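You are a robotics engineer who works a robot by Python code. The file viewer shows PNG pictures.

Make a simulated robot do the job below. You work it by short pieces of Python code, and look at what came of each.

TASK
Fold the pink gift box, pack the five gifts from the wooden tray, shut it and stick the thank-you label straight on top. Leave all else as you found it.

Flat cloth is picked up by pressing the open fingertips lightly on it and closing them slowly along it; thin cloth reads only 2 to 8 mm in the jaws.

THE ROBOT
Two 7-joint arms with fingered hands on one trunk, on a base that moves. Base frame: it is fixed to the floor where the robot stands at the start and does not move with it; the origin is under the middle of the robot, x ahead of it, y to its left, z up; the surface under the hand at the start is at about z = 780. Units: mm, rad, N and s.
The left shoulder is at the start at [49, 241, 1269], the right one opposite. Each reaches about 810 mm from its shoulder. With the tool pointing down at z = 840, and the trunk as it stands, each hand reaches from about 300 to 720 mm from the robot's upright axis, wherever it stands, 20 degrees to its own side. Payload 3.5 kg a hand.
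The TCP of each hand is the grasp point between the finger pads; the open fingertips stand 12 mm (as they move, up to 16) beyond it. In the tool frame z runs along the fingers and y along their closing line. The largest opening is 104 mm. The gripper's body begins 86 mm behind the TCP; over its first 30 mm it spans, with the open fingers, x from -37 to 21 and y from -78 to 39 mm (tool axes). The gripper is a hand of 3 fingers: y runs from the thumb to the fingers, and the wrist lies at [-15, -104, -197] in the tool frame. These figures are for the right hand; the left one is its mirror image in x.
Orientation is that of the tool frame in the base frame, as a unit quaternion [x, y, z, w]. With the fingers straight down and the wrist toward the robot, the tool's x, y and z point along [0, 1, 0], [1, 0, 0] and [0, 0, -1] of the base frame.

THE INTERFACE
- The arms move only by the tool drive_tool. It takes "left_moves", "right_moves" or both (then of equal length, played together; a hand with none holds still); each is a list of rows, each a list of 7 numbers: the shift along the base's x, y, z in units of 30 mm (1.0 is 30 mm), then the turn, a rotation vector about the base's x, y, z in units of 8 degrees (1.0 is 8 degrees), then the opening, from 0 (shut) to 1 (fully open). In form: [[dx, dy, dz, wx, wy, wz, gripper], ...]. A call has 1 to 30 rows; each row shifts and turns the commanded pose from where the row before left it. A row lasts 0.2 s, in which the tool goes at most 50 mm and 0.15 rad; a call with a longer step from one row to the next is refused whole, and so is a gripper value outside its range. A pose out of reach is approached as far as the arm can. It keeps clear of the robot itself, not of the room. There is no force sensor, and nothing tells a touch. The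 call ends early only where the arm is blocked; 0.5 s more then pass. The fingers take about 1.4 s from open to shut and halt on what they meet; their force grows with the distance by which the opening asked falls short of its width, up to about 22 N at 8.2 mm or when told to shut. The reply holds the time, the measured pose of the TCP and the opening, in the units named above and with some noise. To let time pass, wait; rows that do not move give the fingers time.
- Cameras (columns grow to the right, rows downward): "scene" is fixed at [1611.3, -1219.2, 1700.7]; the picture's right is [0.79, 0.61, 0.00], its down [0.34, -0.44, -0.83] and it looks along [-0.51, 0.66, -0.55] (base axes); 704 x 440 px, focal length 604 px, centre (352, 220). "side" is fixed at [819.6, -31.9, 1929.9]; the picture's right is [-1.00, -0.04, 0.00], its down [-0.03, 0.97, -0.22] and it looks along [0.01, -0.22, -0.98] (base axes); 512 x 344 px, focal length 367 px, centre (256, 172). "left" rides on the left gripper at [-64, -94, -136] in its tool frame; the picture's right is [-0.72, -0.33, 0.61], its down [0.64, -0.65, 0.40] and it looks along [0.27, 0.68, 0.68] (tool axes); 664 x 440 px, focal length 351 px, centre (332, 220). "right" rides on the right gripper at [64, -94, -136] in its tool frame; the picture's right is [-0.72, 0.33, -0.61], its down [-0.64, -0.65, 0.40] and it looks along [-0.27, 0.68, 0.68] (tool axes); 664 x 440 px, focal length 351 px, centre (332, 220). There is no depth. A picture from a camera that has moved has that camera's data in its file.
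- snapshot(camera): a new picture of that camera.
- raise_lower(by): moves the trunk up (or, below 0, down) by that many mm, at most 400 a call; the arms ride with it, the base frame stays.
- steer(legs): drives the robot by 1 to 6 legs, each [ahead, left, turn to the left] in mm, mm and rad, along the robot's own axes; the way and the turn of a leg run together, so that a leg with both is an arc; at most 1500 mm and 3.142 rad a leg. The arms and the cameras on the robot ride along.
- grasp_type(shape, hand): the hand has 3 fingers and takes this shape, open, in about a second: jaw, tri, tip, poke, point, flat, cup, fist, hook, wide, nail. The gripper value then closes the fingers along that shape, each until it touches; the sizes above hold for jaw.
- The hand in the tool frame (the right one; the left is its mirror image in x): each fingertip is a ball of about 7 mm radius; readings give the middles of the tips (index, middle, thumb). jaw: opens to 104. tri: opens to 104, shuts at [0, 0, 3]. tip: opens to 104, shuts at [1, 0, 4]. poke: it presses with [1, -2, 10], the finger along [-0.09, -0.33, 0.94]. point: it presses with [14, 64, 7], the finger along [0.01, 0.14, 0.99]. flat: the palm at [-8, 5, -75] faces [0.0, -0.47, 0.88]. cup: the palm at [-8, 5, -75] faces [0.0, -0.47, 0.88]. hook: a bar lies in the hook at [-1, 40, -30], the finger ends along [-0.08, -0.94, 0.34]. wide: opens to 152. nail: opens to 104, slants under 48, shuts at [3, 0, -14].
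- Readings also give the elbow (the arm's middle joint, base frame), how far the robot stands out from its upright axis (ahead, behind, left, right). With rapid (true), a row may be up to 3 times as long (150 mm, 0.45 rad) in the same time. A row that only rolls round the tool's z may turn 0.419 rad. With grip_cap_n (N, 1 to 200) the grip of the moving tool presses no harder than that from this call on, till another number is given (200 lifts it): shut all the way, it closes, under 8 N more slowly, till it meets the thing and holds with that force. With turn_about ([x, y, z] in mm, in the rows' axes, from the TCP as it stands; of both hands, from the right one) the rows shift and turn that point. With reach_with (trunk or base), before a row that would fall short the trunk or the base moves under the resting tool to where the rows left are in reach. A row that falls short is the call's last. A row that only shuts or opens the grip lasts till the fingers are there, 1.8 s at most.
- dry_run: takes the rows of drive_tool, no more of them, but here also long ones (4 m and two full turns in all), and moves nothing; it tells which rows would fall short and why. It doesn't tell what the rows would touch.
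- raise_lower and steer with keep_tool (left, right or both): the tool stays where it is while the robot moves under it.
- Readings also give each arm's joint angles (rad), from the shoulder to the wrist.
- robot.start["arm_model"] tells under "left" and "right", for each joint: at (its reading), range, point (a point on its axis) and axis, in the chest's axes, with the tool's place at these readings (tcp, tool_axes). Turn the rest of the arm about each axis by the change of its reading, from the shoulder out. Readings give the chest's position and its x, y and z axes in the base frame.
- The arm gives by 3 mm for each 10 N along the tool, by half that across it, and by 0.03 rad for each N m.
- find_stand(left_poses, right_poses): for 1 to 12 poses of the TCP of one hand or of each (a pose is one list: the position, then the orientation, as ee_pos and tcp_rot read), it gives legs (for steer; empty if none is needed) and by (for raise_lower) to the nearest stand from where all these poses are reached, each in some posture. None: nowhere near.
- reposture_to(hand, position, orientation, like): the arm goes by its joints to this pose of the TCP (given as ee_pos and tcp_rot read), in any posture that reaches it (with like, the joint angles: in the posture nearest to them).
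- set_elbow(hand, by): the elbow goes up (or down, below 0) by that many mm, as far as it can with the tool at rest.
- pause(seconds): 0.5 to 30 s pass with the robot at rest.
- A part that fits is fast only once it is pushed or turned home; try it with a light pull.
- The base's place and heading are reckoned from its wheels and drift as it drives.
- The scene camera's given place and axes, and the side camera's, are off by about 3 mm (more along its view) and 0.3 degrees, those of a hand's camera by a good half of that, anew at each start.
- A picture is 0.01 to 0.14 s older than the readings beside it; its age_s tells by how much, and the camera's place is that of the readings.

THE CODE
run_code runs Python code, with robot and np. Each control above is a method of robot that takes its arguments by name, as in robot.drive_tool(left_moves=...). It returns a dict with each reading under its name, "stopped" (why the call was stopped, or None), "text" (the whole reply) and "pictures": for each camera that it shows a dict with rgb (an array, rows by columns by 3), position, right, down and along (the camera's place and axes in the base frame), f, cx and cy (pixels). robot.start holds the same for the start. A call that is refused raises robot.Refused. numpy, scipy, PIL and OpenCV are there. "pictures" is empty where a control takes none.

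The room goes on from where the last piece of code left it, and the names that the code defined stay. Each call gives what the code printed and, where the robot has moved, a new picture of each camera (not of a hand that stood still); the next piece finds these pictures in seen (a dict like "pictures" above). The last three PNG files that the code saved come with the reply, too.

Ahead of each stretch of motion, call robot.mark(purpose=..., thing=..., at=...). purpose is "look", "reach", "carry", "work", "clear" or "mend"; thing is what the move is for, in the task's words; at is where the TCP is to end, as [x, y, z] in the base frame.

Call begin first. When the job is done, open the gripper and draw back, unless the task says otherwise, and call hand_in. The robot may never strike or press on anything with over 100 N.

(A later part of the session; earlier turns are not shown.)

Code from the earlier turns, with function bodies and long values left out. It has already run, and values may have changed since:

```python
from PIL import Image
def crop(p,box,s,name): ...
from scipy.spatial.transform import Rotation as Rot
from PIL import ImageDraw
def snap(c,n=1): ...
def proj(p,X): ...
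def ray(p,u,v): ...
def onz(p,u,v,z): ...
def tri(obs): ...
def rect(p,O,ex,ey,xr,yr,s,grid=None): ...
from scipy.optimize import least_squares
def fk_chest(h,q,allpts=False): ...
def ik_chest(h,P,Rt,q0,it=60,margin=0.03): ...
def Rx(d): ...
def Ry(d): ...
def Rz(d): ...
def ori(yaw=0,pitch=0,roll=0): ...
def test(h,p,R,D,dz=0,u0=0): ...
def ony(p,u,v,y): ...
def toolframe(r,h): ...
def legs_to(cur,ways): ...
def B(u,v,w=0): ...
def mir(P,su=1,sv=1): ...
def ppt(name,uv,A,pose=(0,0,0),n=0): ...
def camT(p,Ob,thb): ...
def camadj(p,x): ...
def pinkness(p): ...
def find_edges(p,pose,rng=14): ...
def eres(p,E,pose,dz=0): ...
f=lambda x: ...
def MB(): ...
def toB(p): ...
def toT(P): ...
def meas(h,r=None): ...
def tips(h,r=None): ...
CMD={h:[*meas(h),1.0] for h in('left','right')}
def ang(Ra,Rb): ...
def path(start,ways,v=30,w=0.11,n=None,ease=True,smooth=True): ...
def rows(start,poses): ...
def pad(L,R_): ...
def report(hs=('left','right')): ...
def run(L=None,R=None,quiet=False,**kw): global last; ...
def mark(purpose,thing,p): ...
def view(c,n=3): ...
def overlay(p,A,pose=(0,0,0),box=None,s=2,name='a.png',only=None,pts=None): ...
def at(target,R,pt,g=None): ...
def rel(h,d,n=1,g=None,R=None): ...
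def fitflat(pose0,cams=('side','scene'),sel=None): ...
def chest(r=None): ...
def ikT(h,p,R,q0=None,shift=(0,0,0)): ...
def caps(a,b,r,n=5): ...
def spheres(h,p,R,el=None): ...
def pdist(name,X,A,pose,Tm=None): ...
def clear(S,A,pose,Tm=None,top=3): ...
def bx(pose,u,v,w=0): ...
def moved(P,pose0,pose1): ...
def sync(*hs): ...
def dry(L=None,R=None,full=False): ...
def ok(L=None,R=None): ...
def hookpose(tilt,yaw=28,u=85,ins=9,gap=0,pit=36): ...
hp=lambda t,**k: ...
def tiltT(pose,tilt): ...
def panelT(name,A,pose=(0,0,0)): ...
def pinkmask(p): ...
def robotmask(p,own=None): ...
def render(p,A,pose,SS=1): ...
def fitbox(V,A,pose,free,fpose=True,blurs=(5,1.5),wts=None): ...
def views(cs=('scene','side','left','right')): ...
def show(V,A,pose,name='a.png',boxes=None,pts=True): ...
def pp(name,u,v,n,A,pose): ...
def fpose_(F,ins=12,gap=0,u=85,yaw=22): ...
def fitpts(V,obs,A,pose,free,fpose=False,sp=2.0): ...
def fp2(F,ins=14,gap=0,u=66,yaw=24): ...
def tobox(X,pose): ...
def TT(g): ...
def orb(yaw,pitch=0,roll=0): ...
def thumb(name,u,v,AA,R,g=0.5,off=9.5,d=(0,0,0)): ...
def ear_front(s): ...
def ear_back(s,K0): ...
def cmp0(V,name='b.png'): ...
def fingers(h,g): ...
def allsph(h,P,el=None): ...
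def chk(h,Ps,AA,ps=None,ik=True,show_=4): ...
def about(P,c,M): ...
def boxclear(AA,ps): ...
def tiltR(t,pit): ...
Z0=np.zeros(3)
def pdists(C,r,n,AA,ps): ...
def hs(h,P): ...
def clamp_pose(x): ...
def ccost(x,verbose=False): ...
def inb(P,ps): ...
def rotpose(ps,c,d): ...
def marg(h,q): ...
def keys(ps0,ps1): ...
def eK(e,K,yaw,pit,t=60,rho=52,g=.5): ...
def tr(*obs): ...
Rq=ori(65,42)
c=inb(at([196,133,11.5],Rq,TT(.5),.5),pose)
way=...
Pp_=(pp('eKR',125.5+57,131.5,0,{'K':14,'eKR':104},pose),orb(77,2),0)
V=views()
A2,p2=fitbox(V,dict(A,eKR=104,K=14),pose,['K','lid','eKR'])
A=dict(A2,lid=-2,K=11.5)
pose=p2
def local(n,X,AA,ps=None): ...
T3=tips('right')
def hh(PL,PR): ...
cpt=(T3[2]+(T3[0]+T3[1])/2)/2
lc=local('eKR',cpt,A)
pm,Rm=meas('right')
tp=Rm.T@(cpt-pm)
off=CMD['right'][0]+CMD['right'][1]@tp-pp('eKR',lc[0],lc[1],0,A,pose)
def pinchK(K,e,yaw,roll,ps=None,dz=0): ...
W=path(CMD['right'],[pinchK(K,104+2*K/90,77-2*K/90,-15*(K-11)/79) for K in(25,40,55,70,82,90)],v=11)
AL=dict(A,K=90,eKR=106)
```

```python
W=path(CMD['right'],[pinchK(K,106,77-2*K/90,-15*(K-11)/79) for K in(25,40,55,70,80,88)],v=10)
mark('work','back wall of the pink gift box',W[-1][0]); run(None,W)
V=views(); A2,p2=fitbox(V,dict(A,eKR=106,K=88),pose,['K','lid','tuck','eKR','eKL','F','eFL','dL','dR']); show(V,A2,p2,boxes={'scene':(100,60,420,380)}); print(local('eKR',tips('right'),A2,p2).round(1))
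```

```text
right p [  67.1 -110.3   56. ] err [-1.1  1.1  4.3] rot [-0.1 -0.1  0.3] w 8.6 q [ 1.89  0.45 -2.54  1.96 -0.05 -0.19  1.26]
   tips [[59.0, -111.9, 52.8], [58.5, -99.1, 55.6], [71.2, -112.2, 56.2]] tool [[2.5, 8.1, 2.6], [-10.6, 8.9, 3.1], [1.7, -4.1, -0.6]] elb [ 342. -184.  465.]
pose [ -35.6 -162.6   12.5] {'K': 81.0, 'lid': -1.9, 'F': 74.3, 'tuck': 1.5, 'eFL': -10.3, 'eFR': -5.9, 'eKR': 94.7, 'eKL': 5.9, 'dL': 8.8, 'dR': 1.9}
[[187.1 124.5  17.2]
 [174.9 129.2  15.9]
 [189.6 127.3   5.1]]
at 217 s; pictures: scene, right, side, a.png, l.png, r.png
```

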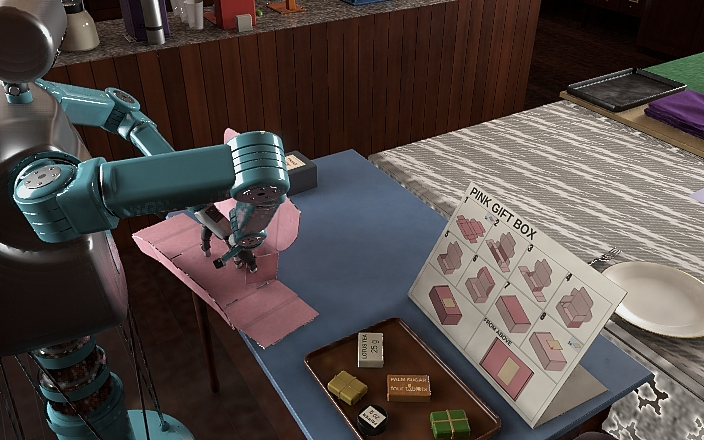

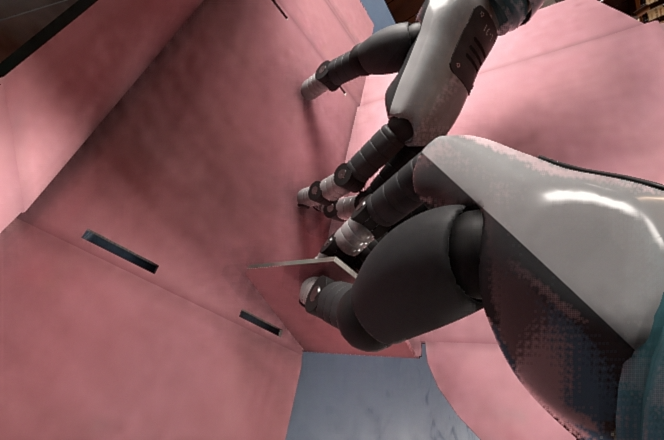

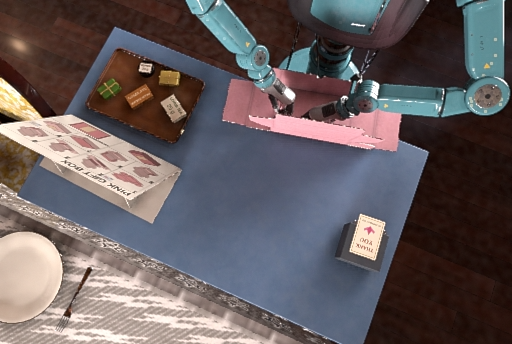

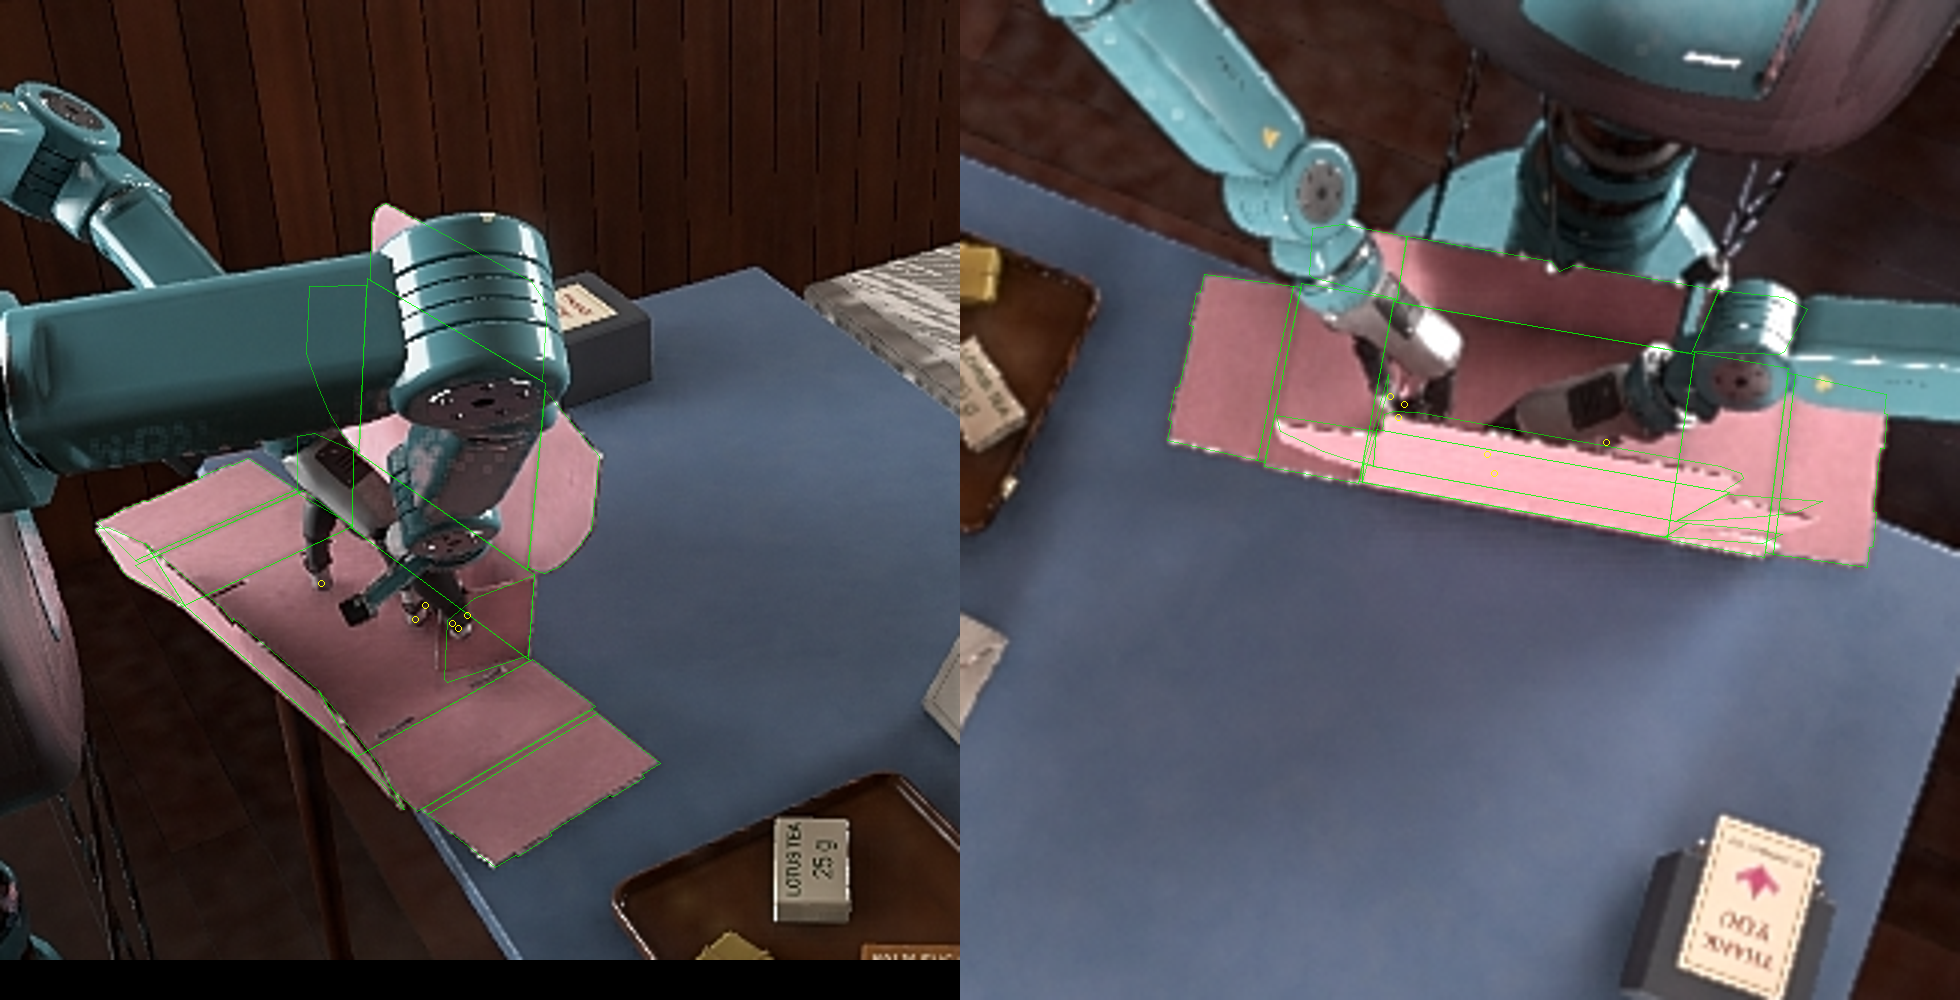

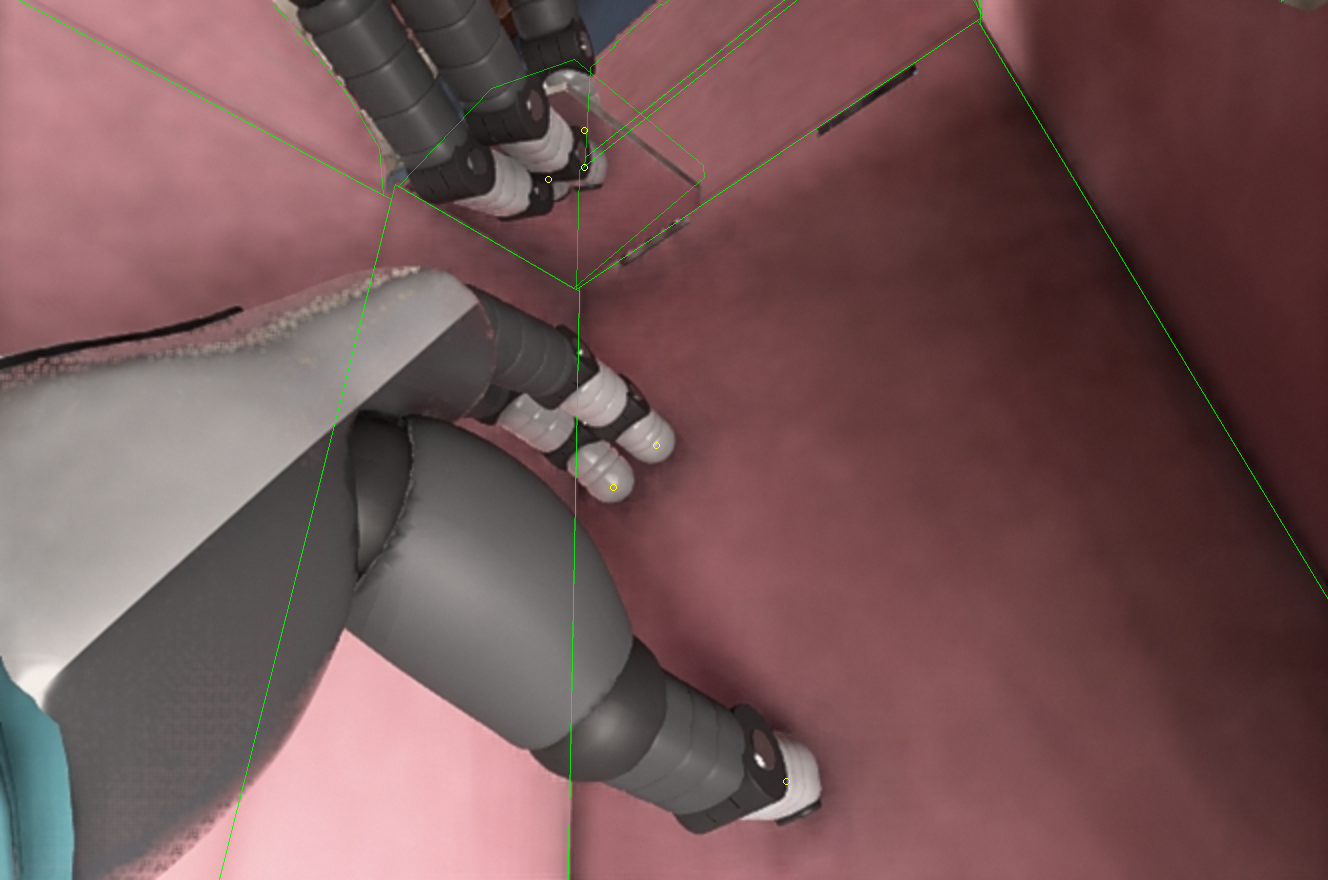

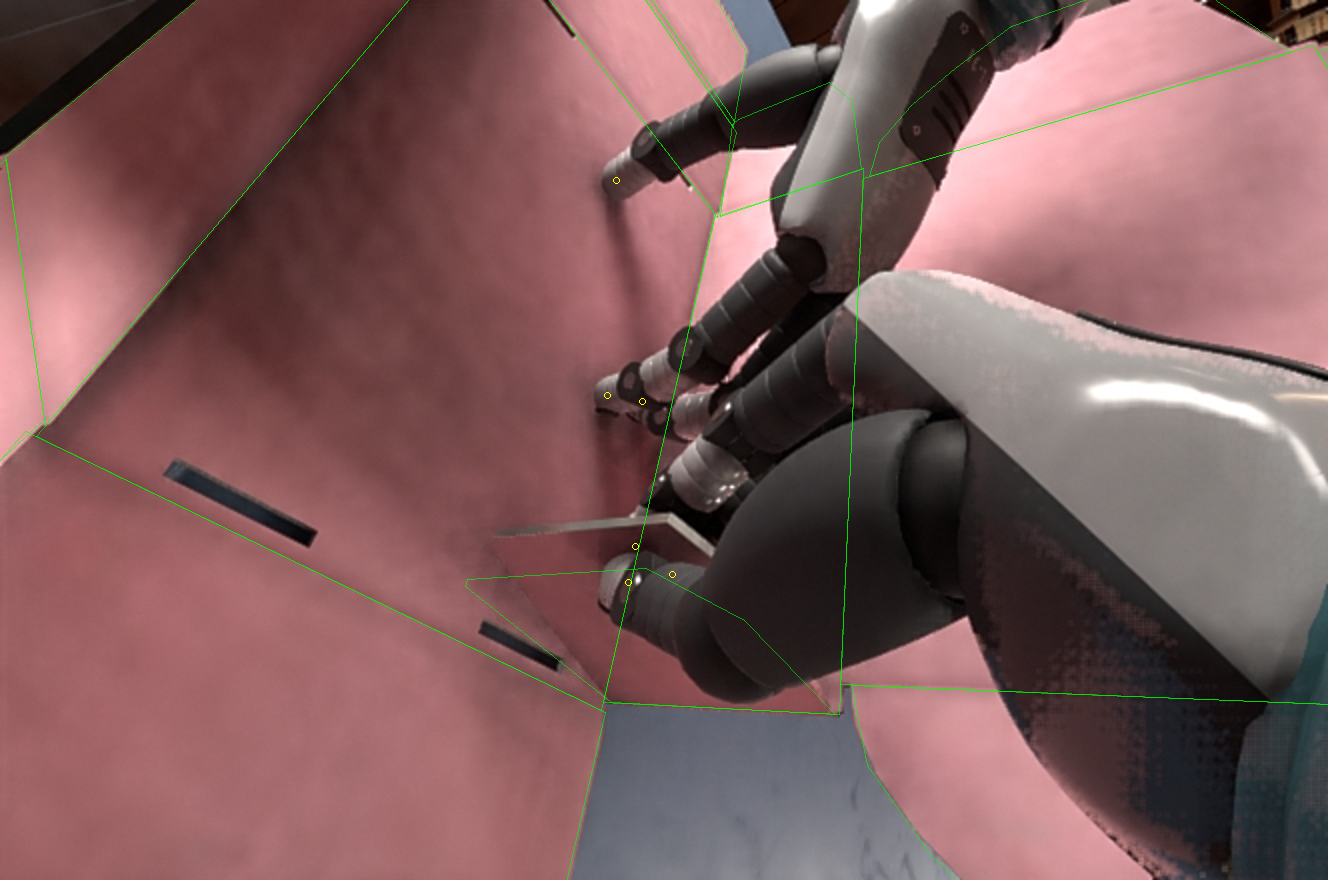

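```python
from scipy.optimize import minimize
A=dict(A2,eKR=106,eKL=2,eFL=-6,dL=0,dR=0); pose=p2
def chain(x):
    a=np.radians(np.cumsum(x)); P=[np.array([128,1.])]
    for l,t in zip((79.5,6.5,77.5),a): P.append(P[-1]+l*np.array([np.cos(t),np.sin(t)]))
    return np.array(P)
def segd(P,C):
    o=[]
    for a,b in zip(P,P[1:]):
        t=np.clip((C-a)@(b-a)/((b-a)@(b-a)),0,1); o.append(np.linalg.norm(C-a-t[:,None]*(b-a),axis=1))
    return np.min(o,0)
def sim(Ps,h='right',x0=(0,0,0),mx0=None,stop=92,sub=5,hard=.45):
    x=np.array(x0,float); mx=np.array(x0 if mx0 is None else mx0,float); out=[]; sg=1 if h=='right' else -1
    for P0,P1 in zip([Ps[0]]+Ps[:-1],Ps):
        k,C0,r=hs(h,P0); _,C1,_=hs(h,P1)
        for t in np.arange(1,sub+1)/sub:
            C3=C0+(C1-C0)*t; m=np.abs(C3[:,1])<83+r*.6; C=(C3[:,[0,2]]*[sg,1])[m]; rr=r[m]+1
            def E(x):
                e=np.where(x>mx,.5*(hard*mx)**2+hard*(x*x-mx*mx)/2,.5*(x-(1-hard)*mx)**2).sum()
                return e+400*(np.maximum(0,rr-segd(chain(x),C))**2).sum()+500*(max(0,x[0]-stop)**2+max(0,-x[0])**2)
            x=minimize(E,x,method='L-BFGS-B',bounds=[(a-7,a+7) for a in x]).x; mx=np.maximum(mx,x)
        d=segd(chain(x),C)-rr; out.append((x.copy(),C,rr-1,sorted(set(k[m][d<.3])),max(0,-d.min())))
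    return out
def drawsim(out,idx,name='s.png',nc=5):
    ims=[]
    for i in idx:
        x,C,r,ks,pen=out[i]; im=Image.new('RGB',(400,330),'white'); d=ImageDraw.Draw(im); f=lambda p:((p[0]-20)*1.1,235-p[1]*1.1)
        d.line([f((20,0)),f((400,0))],fill='blue'); d.rectangle([f((124,77)),f((126,3))],fill='orange')
        for c,a in zip(C,r): q=f(c); d.ellipse([q[0]-a*1.1,q[1]-a*1.1,q[0]+a*1.1,q[1]+a*1.1],outline='gray')
        d.line([f(p) for p in chain(x)],fill='red',width=3); d.text((5,5),'%d %s %s %.1f'%(i,x.round(),[str(a) for a in ks],pen),fill='black'); ims.append(im)
    S=Image.new('RGB',(400*nc,330*((len(ims)+nc-1)//nc)),'white')
    for i,im in enumerate(ims): S.paste(im,(400*(i%nc),330*(i//nc)))
    S.save(name)
def TF(g): return [-2.5,52*g+7,4.]
def rp(s,u,v,w,th,g,tool=TT,tw=90): return at([s*u,v,w],ori(s*90,th)@Rz(-s*(tw-90)) if tw!=90 else ori(s*90,th),tool(g),g)
def rollway(s,v0=-52,v1=-25):
    return [rp(s,255,v0,-55,45,.25,TF),rp(s,248,v0,-18,45,.25,TF),rp(s,222,v0,12,47,.25,TF),rp(s,188,v0,34,50,.25,TF),rp(s,160,v0+8,48,55,.25,TF),rp(s,146,v0+15,58,58,.25,TF),rp(s,133,v1,82,60,.3,TF),
     rp(s,139,v1,55,58,.45),rp(s,137.5,v1,55,42,.55),rp(s,137.5,v1,55,22,.52),rp(s,137.5,v1,53,8,.36),rp(s,137.5,v1,50,0,.18),rp(s,137.5,v1,49,0,.07)]
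wy=rollway(1); Wr=[wy[0]]+path(wy[0],wy[1:],v=14,w=.1,ease=False); print(len(Wr))
out=sim(Wr); drawsim(out,np.linspace(2,len(Wr)-1,20).round().astype(int))
pose1=np.array([-15,-163,-8.]); q=None
for P in wy:
    P=inb(P,pose1); q,e,er,el=ikT('right',P[0],P[1],q if q is not None else [.6,.9,-1.5,1.8,.5,-.8,.8]); print(P[0].round(),round(e),marg('right',q),q.round(2),el.round())
```

```text
28
[ 247. -255.  -66.] 0 (np.float64(0.7281540152089756), 6) [ 0.43  0.95 -1.38  1.06 -0.03  1.28  0.48] [ 460. -396.  249.]
[ 240. -254.  -29.] 0 (np.float64(0.8375318522702042), 6) [ 0.36  1.07 -1.25  1.3  -0.1   1.17  0.55] [ 483. -413.  274.]
[ 214. -250.    0.] 0 (np.float64(0.9228001030151387), 6) [ 0.31  1.11 -1.16  1.46 -0.12  1.08  0.61] [ 490. -420.  283.]
[ 179. -245.   21.] 0 (np.float64(0.9475183943196614), 4) [ 0.28  1.09 -1.1   1.57 -0.13  1.02  0.64] [ 487. -422.  278.]
[ 152. -233.   34.] 0 (np.float64(0.9605758179867177), 4) [ 0.28  1.02 -1.06  1.55 -0.13  1.04  0.66] [ 474. -418.  260.]
[ 138. -224.   43.] 0 (np.float64(0.9503793058159014), 6) [ 0.28  0.97 -1.03  1.54 -0.14  1.06  0.68] [ 466. -416.  250.]
[ 127. -211.   64.] 0 (np.float64(0.9373299879200949), 4) [ 0.3   0.96 -1.    1.58 -0.14  1.04  0.73] [ 465. -411.  249.]
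[ 105. -205.   83.] 0 (np.float64(0.8154261817178392), 4) [ 0.33  0.98 -1.    1.7  -0.17  0.9   0.8 ] [ 468. -408.  254.]
[  93. -203.   82.] 0 (np.float64(0.5856740076402516), 4) [ 0.5   1.08 -1.14  1.93 -0.43  0.55  1.1 ] [ 484. -388.  286.]
[  87. -203.   71.] 0 (np.float64(0.40764133026912397), 4) [ 1.17  1.07 -1.81  2.11 -1.19  0.22  2.05] [ 481. -318.  346.]
[  92. -203.   60.] 0 (np.float64(0.35068566128267387), 7) [ 0.6   0.94 -1.04  2.16 -1.94  0.82  2.65] [ 458. -357.  266.]
[ 101. -205.   53.] 0 (np.float64(0.3392553285896538), 4) [ 0.3   0.66 -0.62  2.17 -2.13  1.3   2.58] [ 404. -395.  196.]
[ 106. -205.   52.] 0 (np.float64(0.3373130137468574), 4) [ 0.22  0.6  -0.51  2.18 -2.15  1.38  2.51] [ 389. -411.  182.]
at 217 s; pictures: s.png
```

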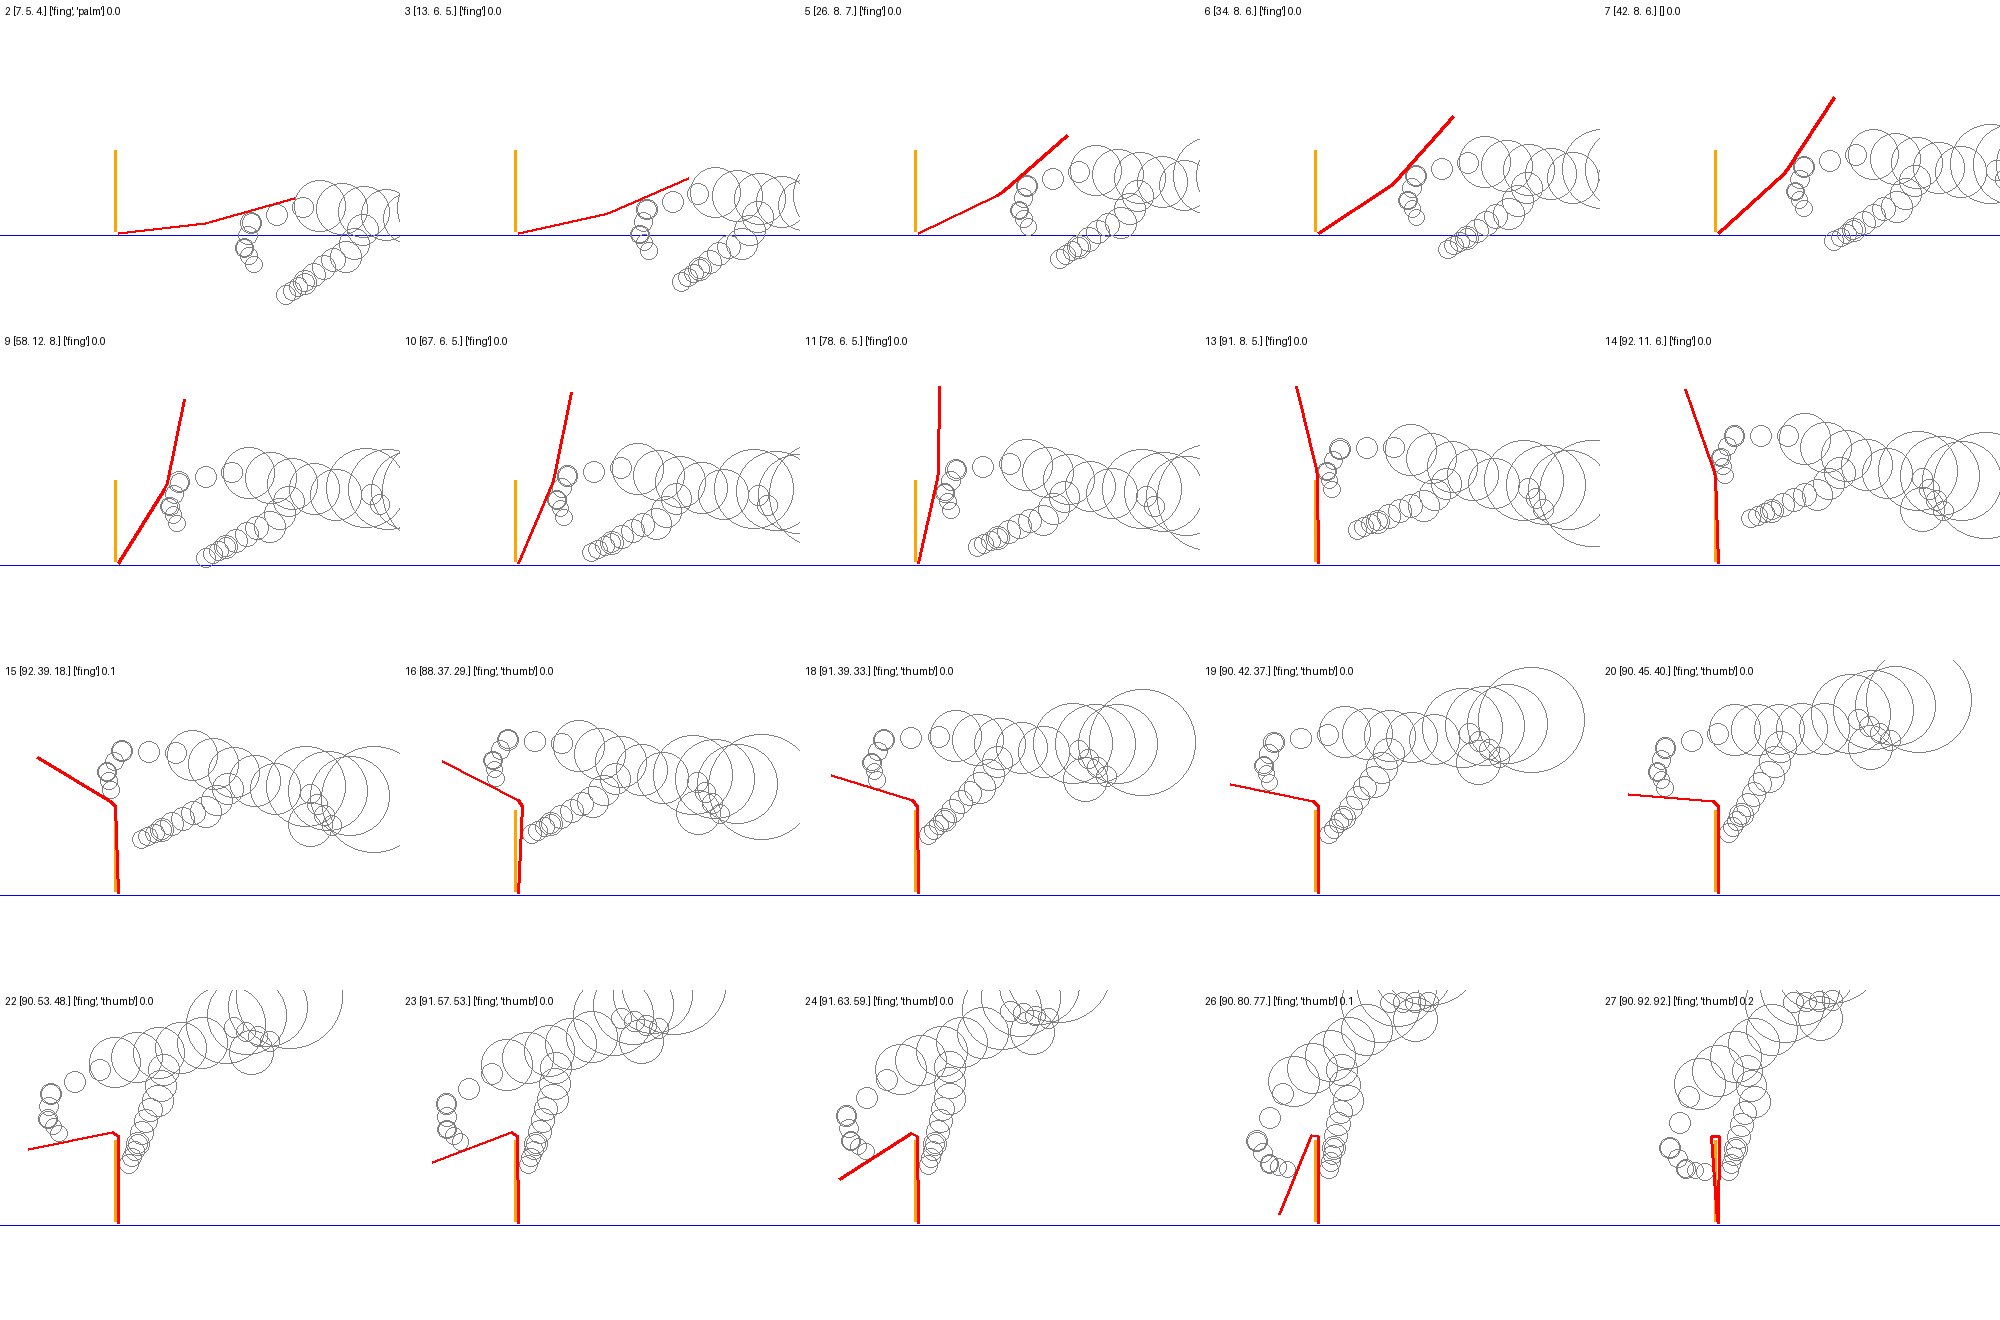

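```python
pose1=np.array([-18,-144,-12.])
def up(P,dz): return (P[0]+[0,0,dz],P[1],P[2])
PL=up(CMD['left'],4.5); cR=CMD['right'][0]+CMD['right'][1]@tp
PR=up(about(CMD['right'],cR,Rot.from_rotvec(CMD['right'][1][:,1]*np.radians(6)*np.sign(np.dot(CMD['right'][1][:,1],Rz(pose[2])@[1,0,0]))).as_matrix()),1.5)
print('lean',(Rz(-pose[2])@-CMD['right'][1][:,2]).round(2),(Rz(-pose[2])@-PR[1][:,2]).round(2))
ts=np.linspace(0,1,10)[1:]; ts=.5*ts+.5*(3*ts**2-2*ts**3)
L=[PL]+[moved(PL,pose,pose+(pose1-pose)*t) for t in ts]; W=[PR]+[moved(PR,pose,pose+(pose1-pose)*t) for t in ts]
print(boxclear(A,pose1),boxclear(A,(pose+pose1)/2)); mark('carry','pink gift box',W[-1][0])
if ok(L,W): run(L,W)
V=views(); A2,p2=fitbox(V,A,pose1,['K','lid','tuck','F']); show(V,A2,p2,boxes={'scene':(100,60,420,380)}); print(local('eKR',tips('right'),A2,p2).round(1))
```

```text
lean [-0.06 -0.24  0.97] [-0.09 -0.34  0.94]
{'block': 137, 'label': 117, 'tray': 40, 'card': 259} {'block': 194, 'label': 163, 'tray': 56, 'card': 241}
dry 10 every row is in reach
left p [ -31.3 -110.1   13.4] err [1.1 0.1 2.8] rot [-0.  -0.2  0.1] w 81.4 q [ 1.47  0.43 -2.06  1.62  1.49 -0.37 -0.28]
   tips [[17.5, -109.5, 9.5], [13.3, -92.3, 11.4], [-81.2, -118.9, 9.5]] tool [[-6.5, 48.3, 4.6], [11.1, 46.7, 2.8], [-1.4, -50.7, 3.1]] elb [-358. -198.  365.]
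right p [  97.5 -138.2   54.4] err [-0.2  2.3  1.3] rot [0.4 0.2 0.7] w 8.5 q [ 1.61  0.68 -2.29  2.23  0.1  -0.85  1.05]
   tips [[90.1, -137.6, 51.6], [91.8, -123.3, 54.3], [102.4, -140.0, 54.1]] tool [[3.5, 6.9, 1.7], [-10.2, 11.6, 4.1], [-0.4, -5.2, 0.4]] elb [ 398. -215.  398.]
pose [ -22.  -162.4    0.2] {'K': 84.1, 'lid': -2.5, 'F': 73.4, 'tuck': 3.1, 'eFL': -6.0, 'eFR': -5.9, 'eKR': 106.0, 'eKL': 2.0, 'dL': 0.0, 'dR': 0.0}
[[188.8 125.9  -4.3]
 [174.9 130.1  -2.1]
 [188.  128.2 -16.8]]
at 219 s; pictures: scene, right, left, side, a.png, l.png, r.png
```

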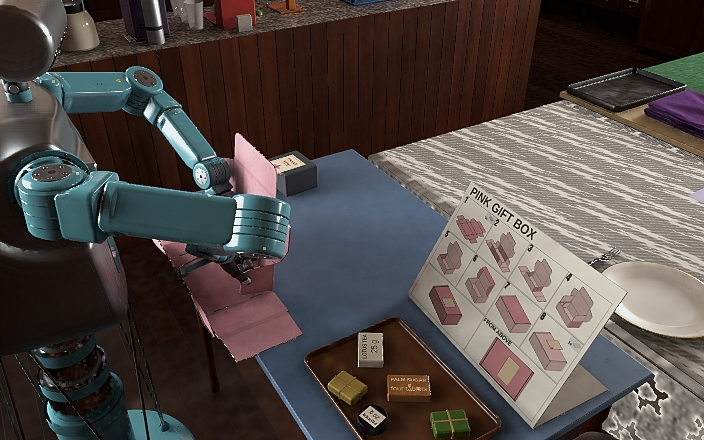

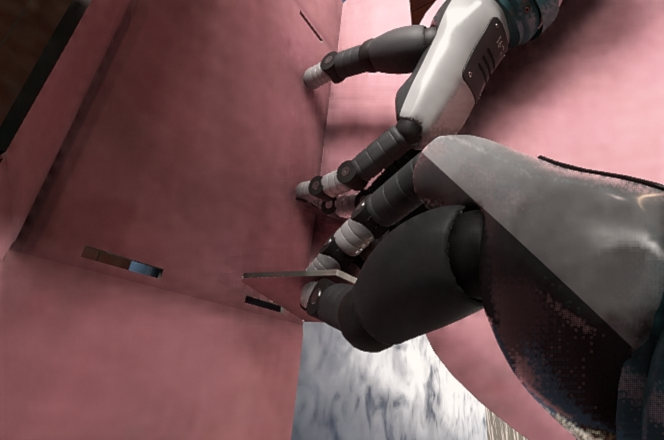

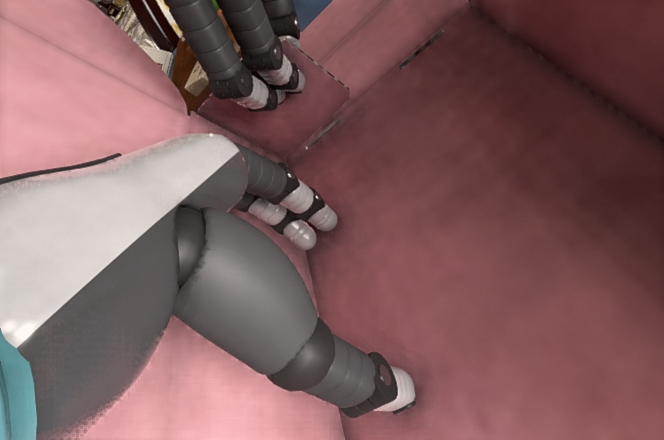

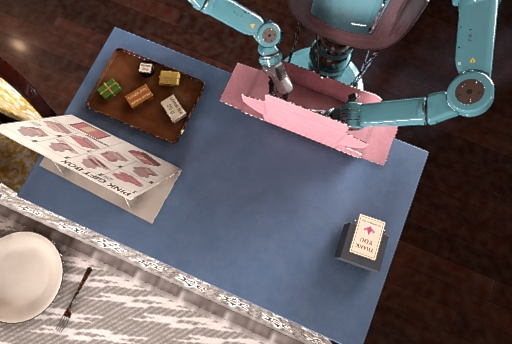

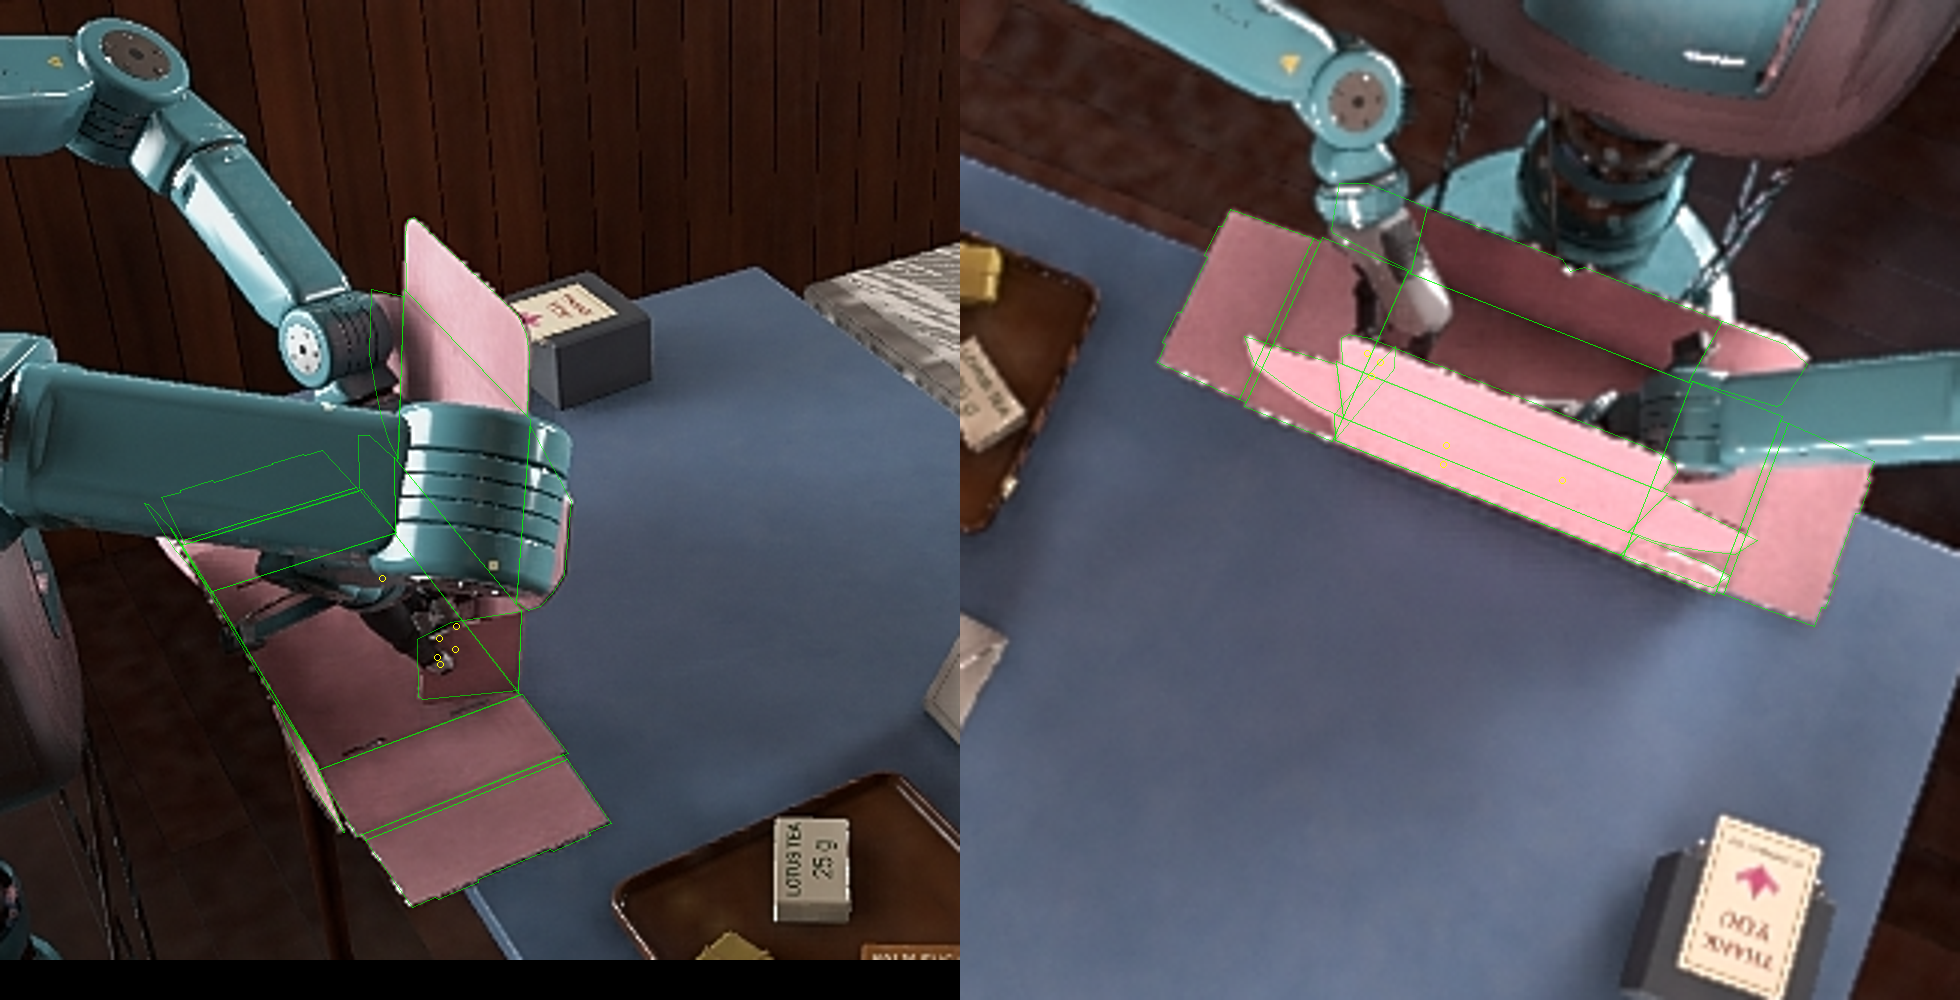

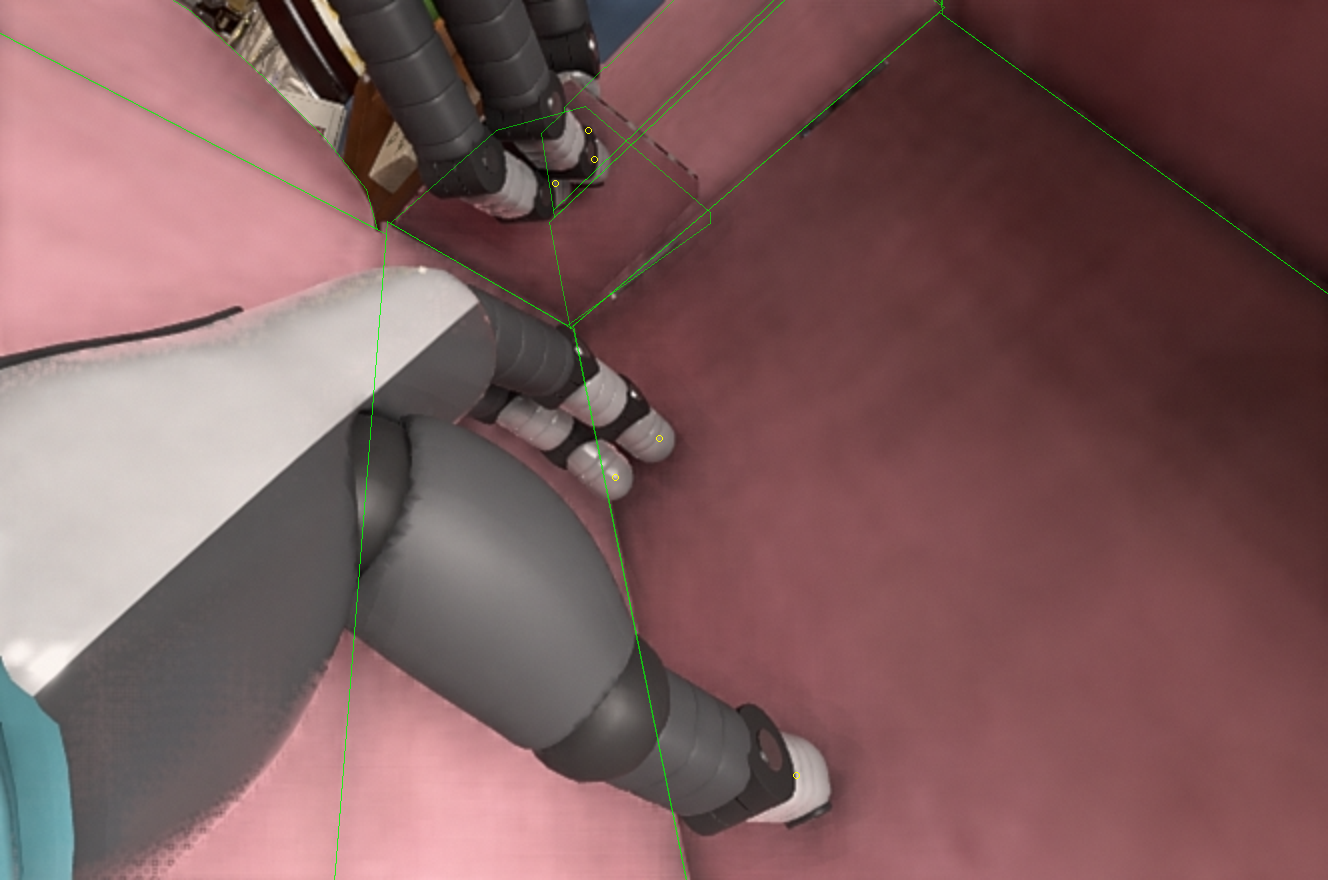

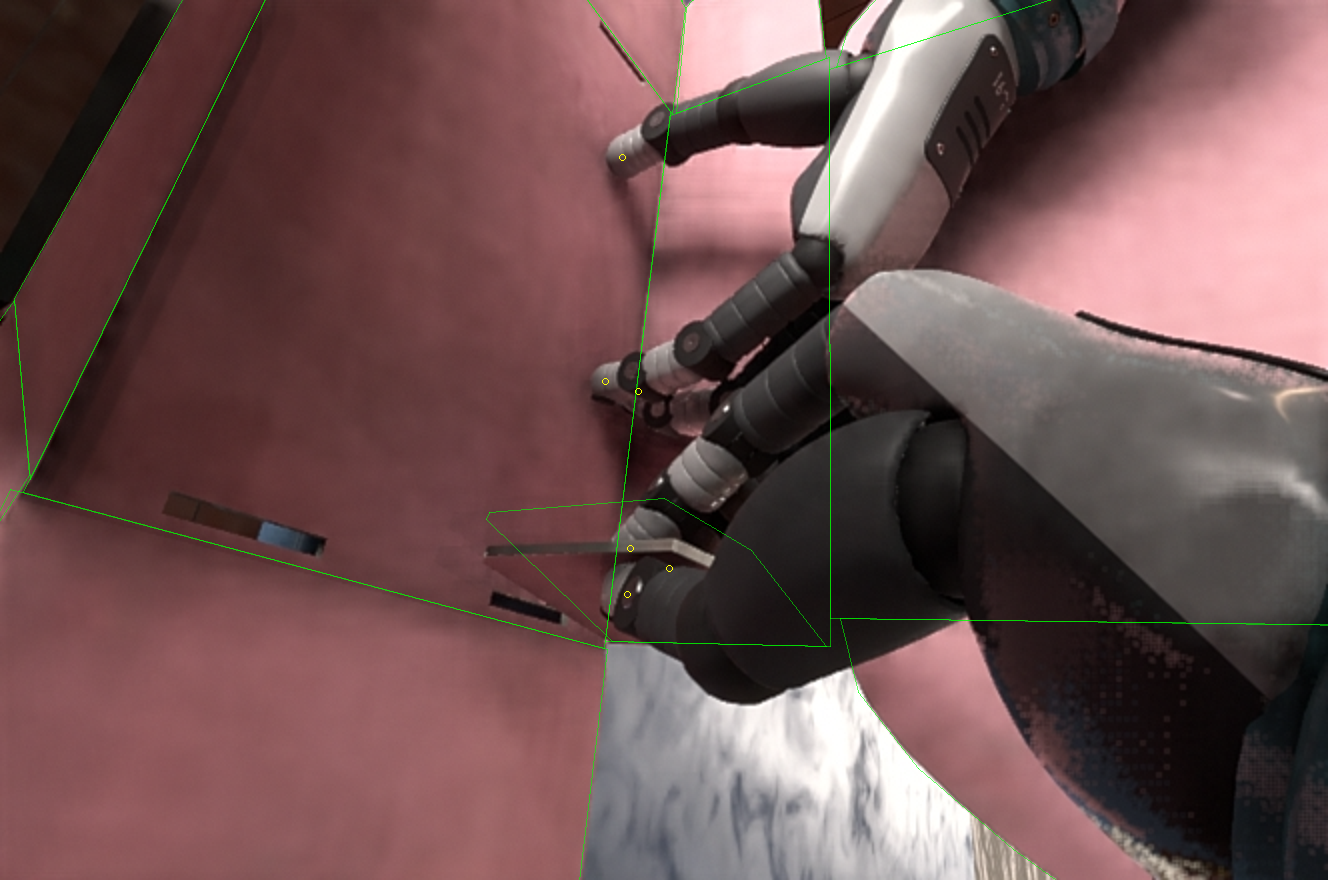

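```python
A=dict(A2,eKR=96); pose=p2
def ccost2(x):
    P=clamp_pose(x); K_,C,r=hs('left',P); m=(K_=='wrist')|(K_=='palm')
    return np.r_[ccost(x),np.maximum(0,22-(C[m,2]-r[m])),(x[5]-20)*.3,max(0,x[6]-128)]
s=least_squares(ccost2,[-5,18,-58,.62,-100,20,128],x_scale=[5,5,5,.05,5,5,5],max_nfev=60); xc=s.x; print(s.cost,xc.round(2)); ccost(xc,True)
AC={'K':87,'eKL':xc[6],'F':74,'lid':-2}
chk('left',[clamp_pose(xc)],AC,Z0,ik=False,show_=8)
def earangle(h,P,n,AA,ps,e0=0):
    "smallest ear angle at or above e0 that clears the hand"
    k,C,r=hs(h,P)
    for e in np.arange(e0,175,1.):
        if pdists(C,r,n,dict(AA,**{n:e}),ps)[0].min()>-.3: return e
    return 180
Rc=ori(*xc[:3]); gc=xc[3]
def ct(u,v,w,g=None,R=None): g=gc if g is None else g; return inb(at([u,v,w],Rc if R is None else R,TT(g),g),pose)
pL,RL,gL=CMD['left']
way1=[(pL+[0,-8,22],RL,.7),(pL+[-60,-28,50],orb(-60,12,-14),.5),(bx(pose,-170,20,62),orb(-35,18,-42),.45),ct(-232,50,40,.5),ct(-222,94,34,.55),ct(-200,100,32,.6)]
way2=[ct(-188,92,32,.6),ct(-186,62,31),ct(-168,34,29),ct(-140,19,26),ct(-113,18,20),ct(xc[4],xc[5],11)]
L1=path(CMD['left'],way1,v=30); L2=path(way1[-1],way2,v=16)
AK=dict(A,K=91,eKR=120); chk('left',L1,AK,show_=6)
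e=0
for P in L2:
    e=earangle('left',P,'eKL',AK,pose,e); print(tobox(P[0]+P[1]@TT(P[2]),pose).round(),e,end=' '); chk('left',[P],dict(AK,eKL=e),ik=False,show_=2)
ok(L1+L2)
```

```text
15.206992367280245 [  -9.58   16.28  -61.44    0.61 -101.81   20.88  127.94]
tips [[-85.9, 92.6, 35.7], [-93.2, 98.1, 21.4], [-101.8, 20.9, 9.3]]
 chk left 1 ikerr 0 [('thumb', 'base', -1, '@0'), ('fing', 'K', 1, '@0'), ('palm', 'eKL', 16, '@0'), ('wrist', 'IL', 20, '@0'), ('thumb', 'SL', 22, '@0')]
 chk left 20 ikerr 0 [('wrist', 'lid', -10, '@0'), ('fing', 'eKL', -8, '@13'), ('wrist', 'dL', -7, '@1'), ('fing', 'dL', -4, '@10'), ('fore', 'lid', -2, '@0'), ('fing', 'lid', -2, '@9'), ('fing', 'K', 3, '@1'), ('palm', 'lid', 6, '@0')]
[-190.   95.   32.] 0.0  chk left 1 ikerr 0 [('thumb', 'eKL', 4, '@0'), ('thenar', 'eKL', 27, '@0')]
[-187.   85.   32.] 5.0  chk left 1 ikerr 0 [('thumb', 'eKL', 0, '@0'), ('thenar', 'eKL', 24, '@0')]
[-187.   70.   31.] 19.0  chk left 1 ikerr 0 [('thumb', 'eKL', 0, '@0'), ('thenar', 'eKL', 28, '@0')]
[-184.   55.   31.] 33.0  chk left 1 ikerr 0 [('thumb', 'eKL', 0, '@0')]
[-175.   41.   30.] 48.0  chk left 1 ikerr 0 [('thumb', 'eKL', 0, '@0')]
[-163.   30.   29.] 62.0  chk left 1 ikerr 0 [('thumb', 'eKL', 0, '@0'), ('fing', 'eKL', 22, '@0')]
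[-149.   21.   27.] 77.0  chk left 1 ikerr 0 [('thumb', 'eKL', 0, '@0'), ('fing', 'K', 6, '@0'), ('fing', 'eKL', 15, '@0'), ('fing', 'dL', 24, '@0')]
[-134.   19.   25.] 91.0  chk left 1 ikerr 0 [('fing', 'K', 1, '@0'), ('thumb', 'eKL', 1, '@0'), ('fing', 'eKL', 13, '@0'), ('fing', 'dL', 16, '@0')]
[-120.   18.   22.] 104.0  chk left 1 ikerr 0 [('fing', 'K', 1, '@0'), ('thumb', 'eKL', 1, '@0'), ('fing', 'dL', 10, '@0'), ('fing', 'eKL', 17, '@0')]
[-109.   18.   18.] 113.0  chk left 1 ikerr 0 [('thumb', 'eKL', 0, '@0'), ('fing', 'K', 1, '@0'), ('fing', 'eKL', 6, '@0'), ('fing', 'dL', 11, '@0')]
[-102.   21.   11.] 120.0  chk left 1 ikerr 0 [('thumb', 'eKL', 0, '@0'), ('fing', 'K', 3, '@0'), ('thumb', 'base', 4, '@0'), ('fing', 'eKL', 5, '@0')]
dry 31 every row is in reach
at 219 s; pictures: scene, side
```

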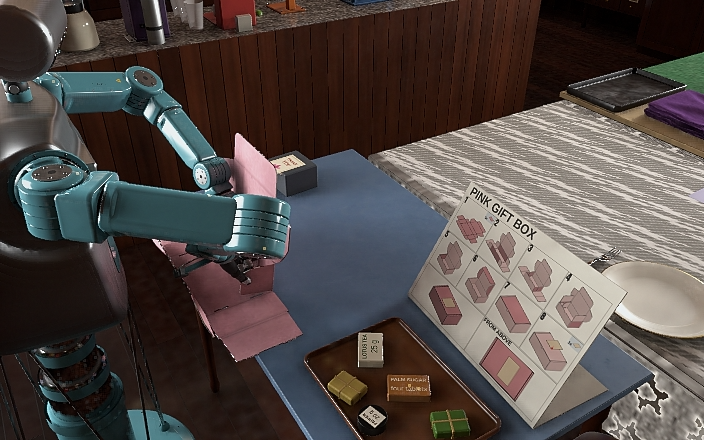

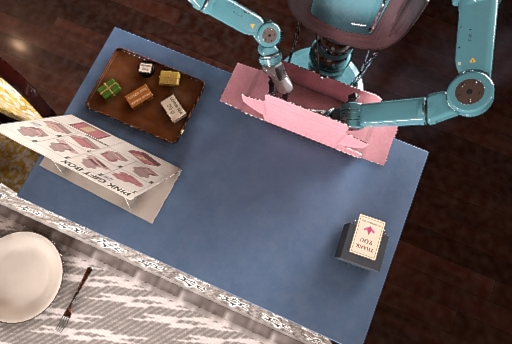

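```python
way1=[(pL+[-3,-26,16],RL,.7),(pL+[-70,-52,52],orb(-62,12,-12),.45),(bx(pose,-178,-4,66),orb(-42,18,-40),.35),ct(-240,25,42,.35,ori(-20,16,-57)),ct(-232,80,35,.45),ct(-205,101,32,.55)]
L1=path(CMD['left'],way1,v=32)
lc=local('eKR',(tips('right')[2]+(tips('right')[0]+tips('right')[1])/2)/2,A); pm,Rm=meas('right'); T3=tips('right'); tp=Rm.T@((T3[2]+(T3[0]+T3[1])/2)/2-pm); print(lc,tp)
Rr0=CMD['right'][1]
def pinchR(K,e,dyaw=0,dz=0): return at(pp('eKR',lc[0],lc[1],0,{'K':K,'eKR':e},pose)+[0,0,dz],Rz(dyaw)@Rr0,tp,0)
print(CMD['right'][0],pinchR(84,96)[0],pinchR(91.5,118,-4,-4)[0])
W=[tuple(CMD['right'])]*3+path(CMD['right'],[pinchR(88,106,-2,-1),pinchR(91.5,118,-4,-4)],n=6)
chk('left',L1[:4],A,show_=3); chk('left',L1[3:],AK,show_=5); print([hh(a,b)[0] for a,b in zip(L1,W)]); ok(L1,W)
```

```text
[185.78 128.11   0.46] [-1.87  2.03  1.65]
[  97.66 -140.51   53.1 ] [  97.91 -138.19   54.51] [  75.7  -137.99   43.09]
 chk left 4 ikerr 0 [('thumb', 'base', 7, '@0'), ('fing', 'base', 8, '@0'), ('fing', 'K', 22, '@0'), ('wrist', 'lid', 26, '@0'), ('wrist', 'dL', 27, '@0')]
 chk left 17 ikerr 0 [('fing', 'eKL', 7, '@11'), ('thumb', 'eKL', 11, '@16'), ('fing', 'dL', 24, '@7'), ('fing', 'lid', 27, '@5'), ('thumb', 'IL', 27, '@13')]
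[16, 17, 28, 43, 59, 78, 97, 116, 136]
dry 20 every row is in reach
at 219 s; pictures: scene, side
```

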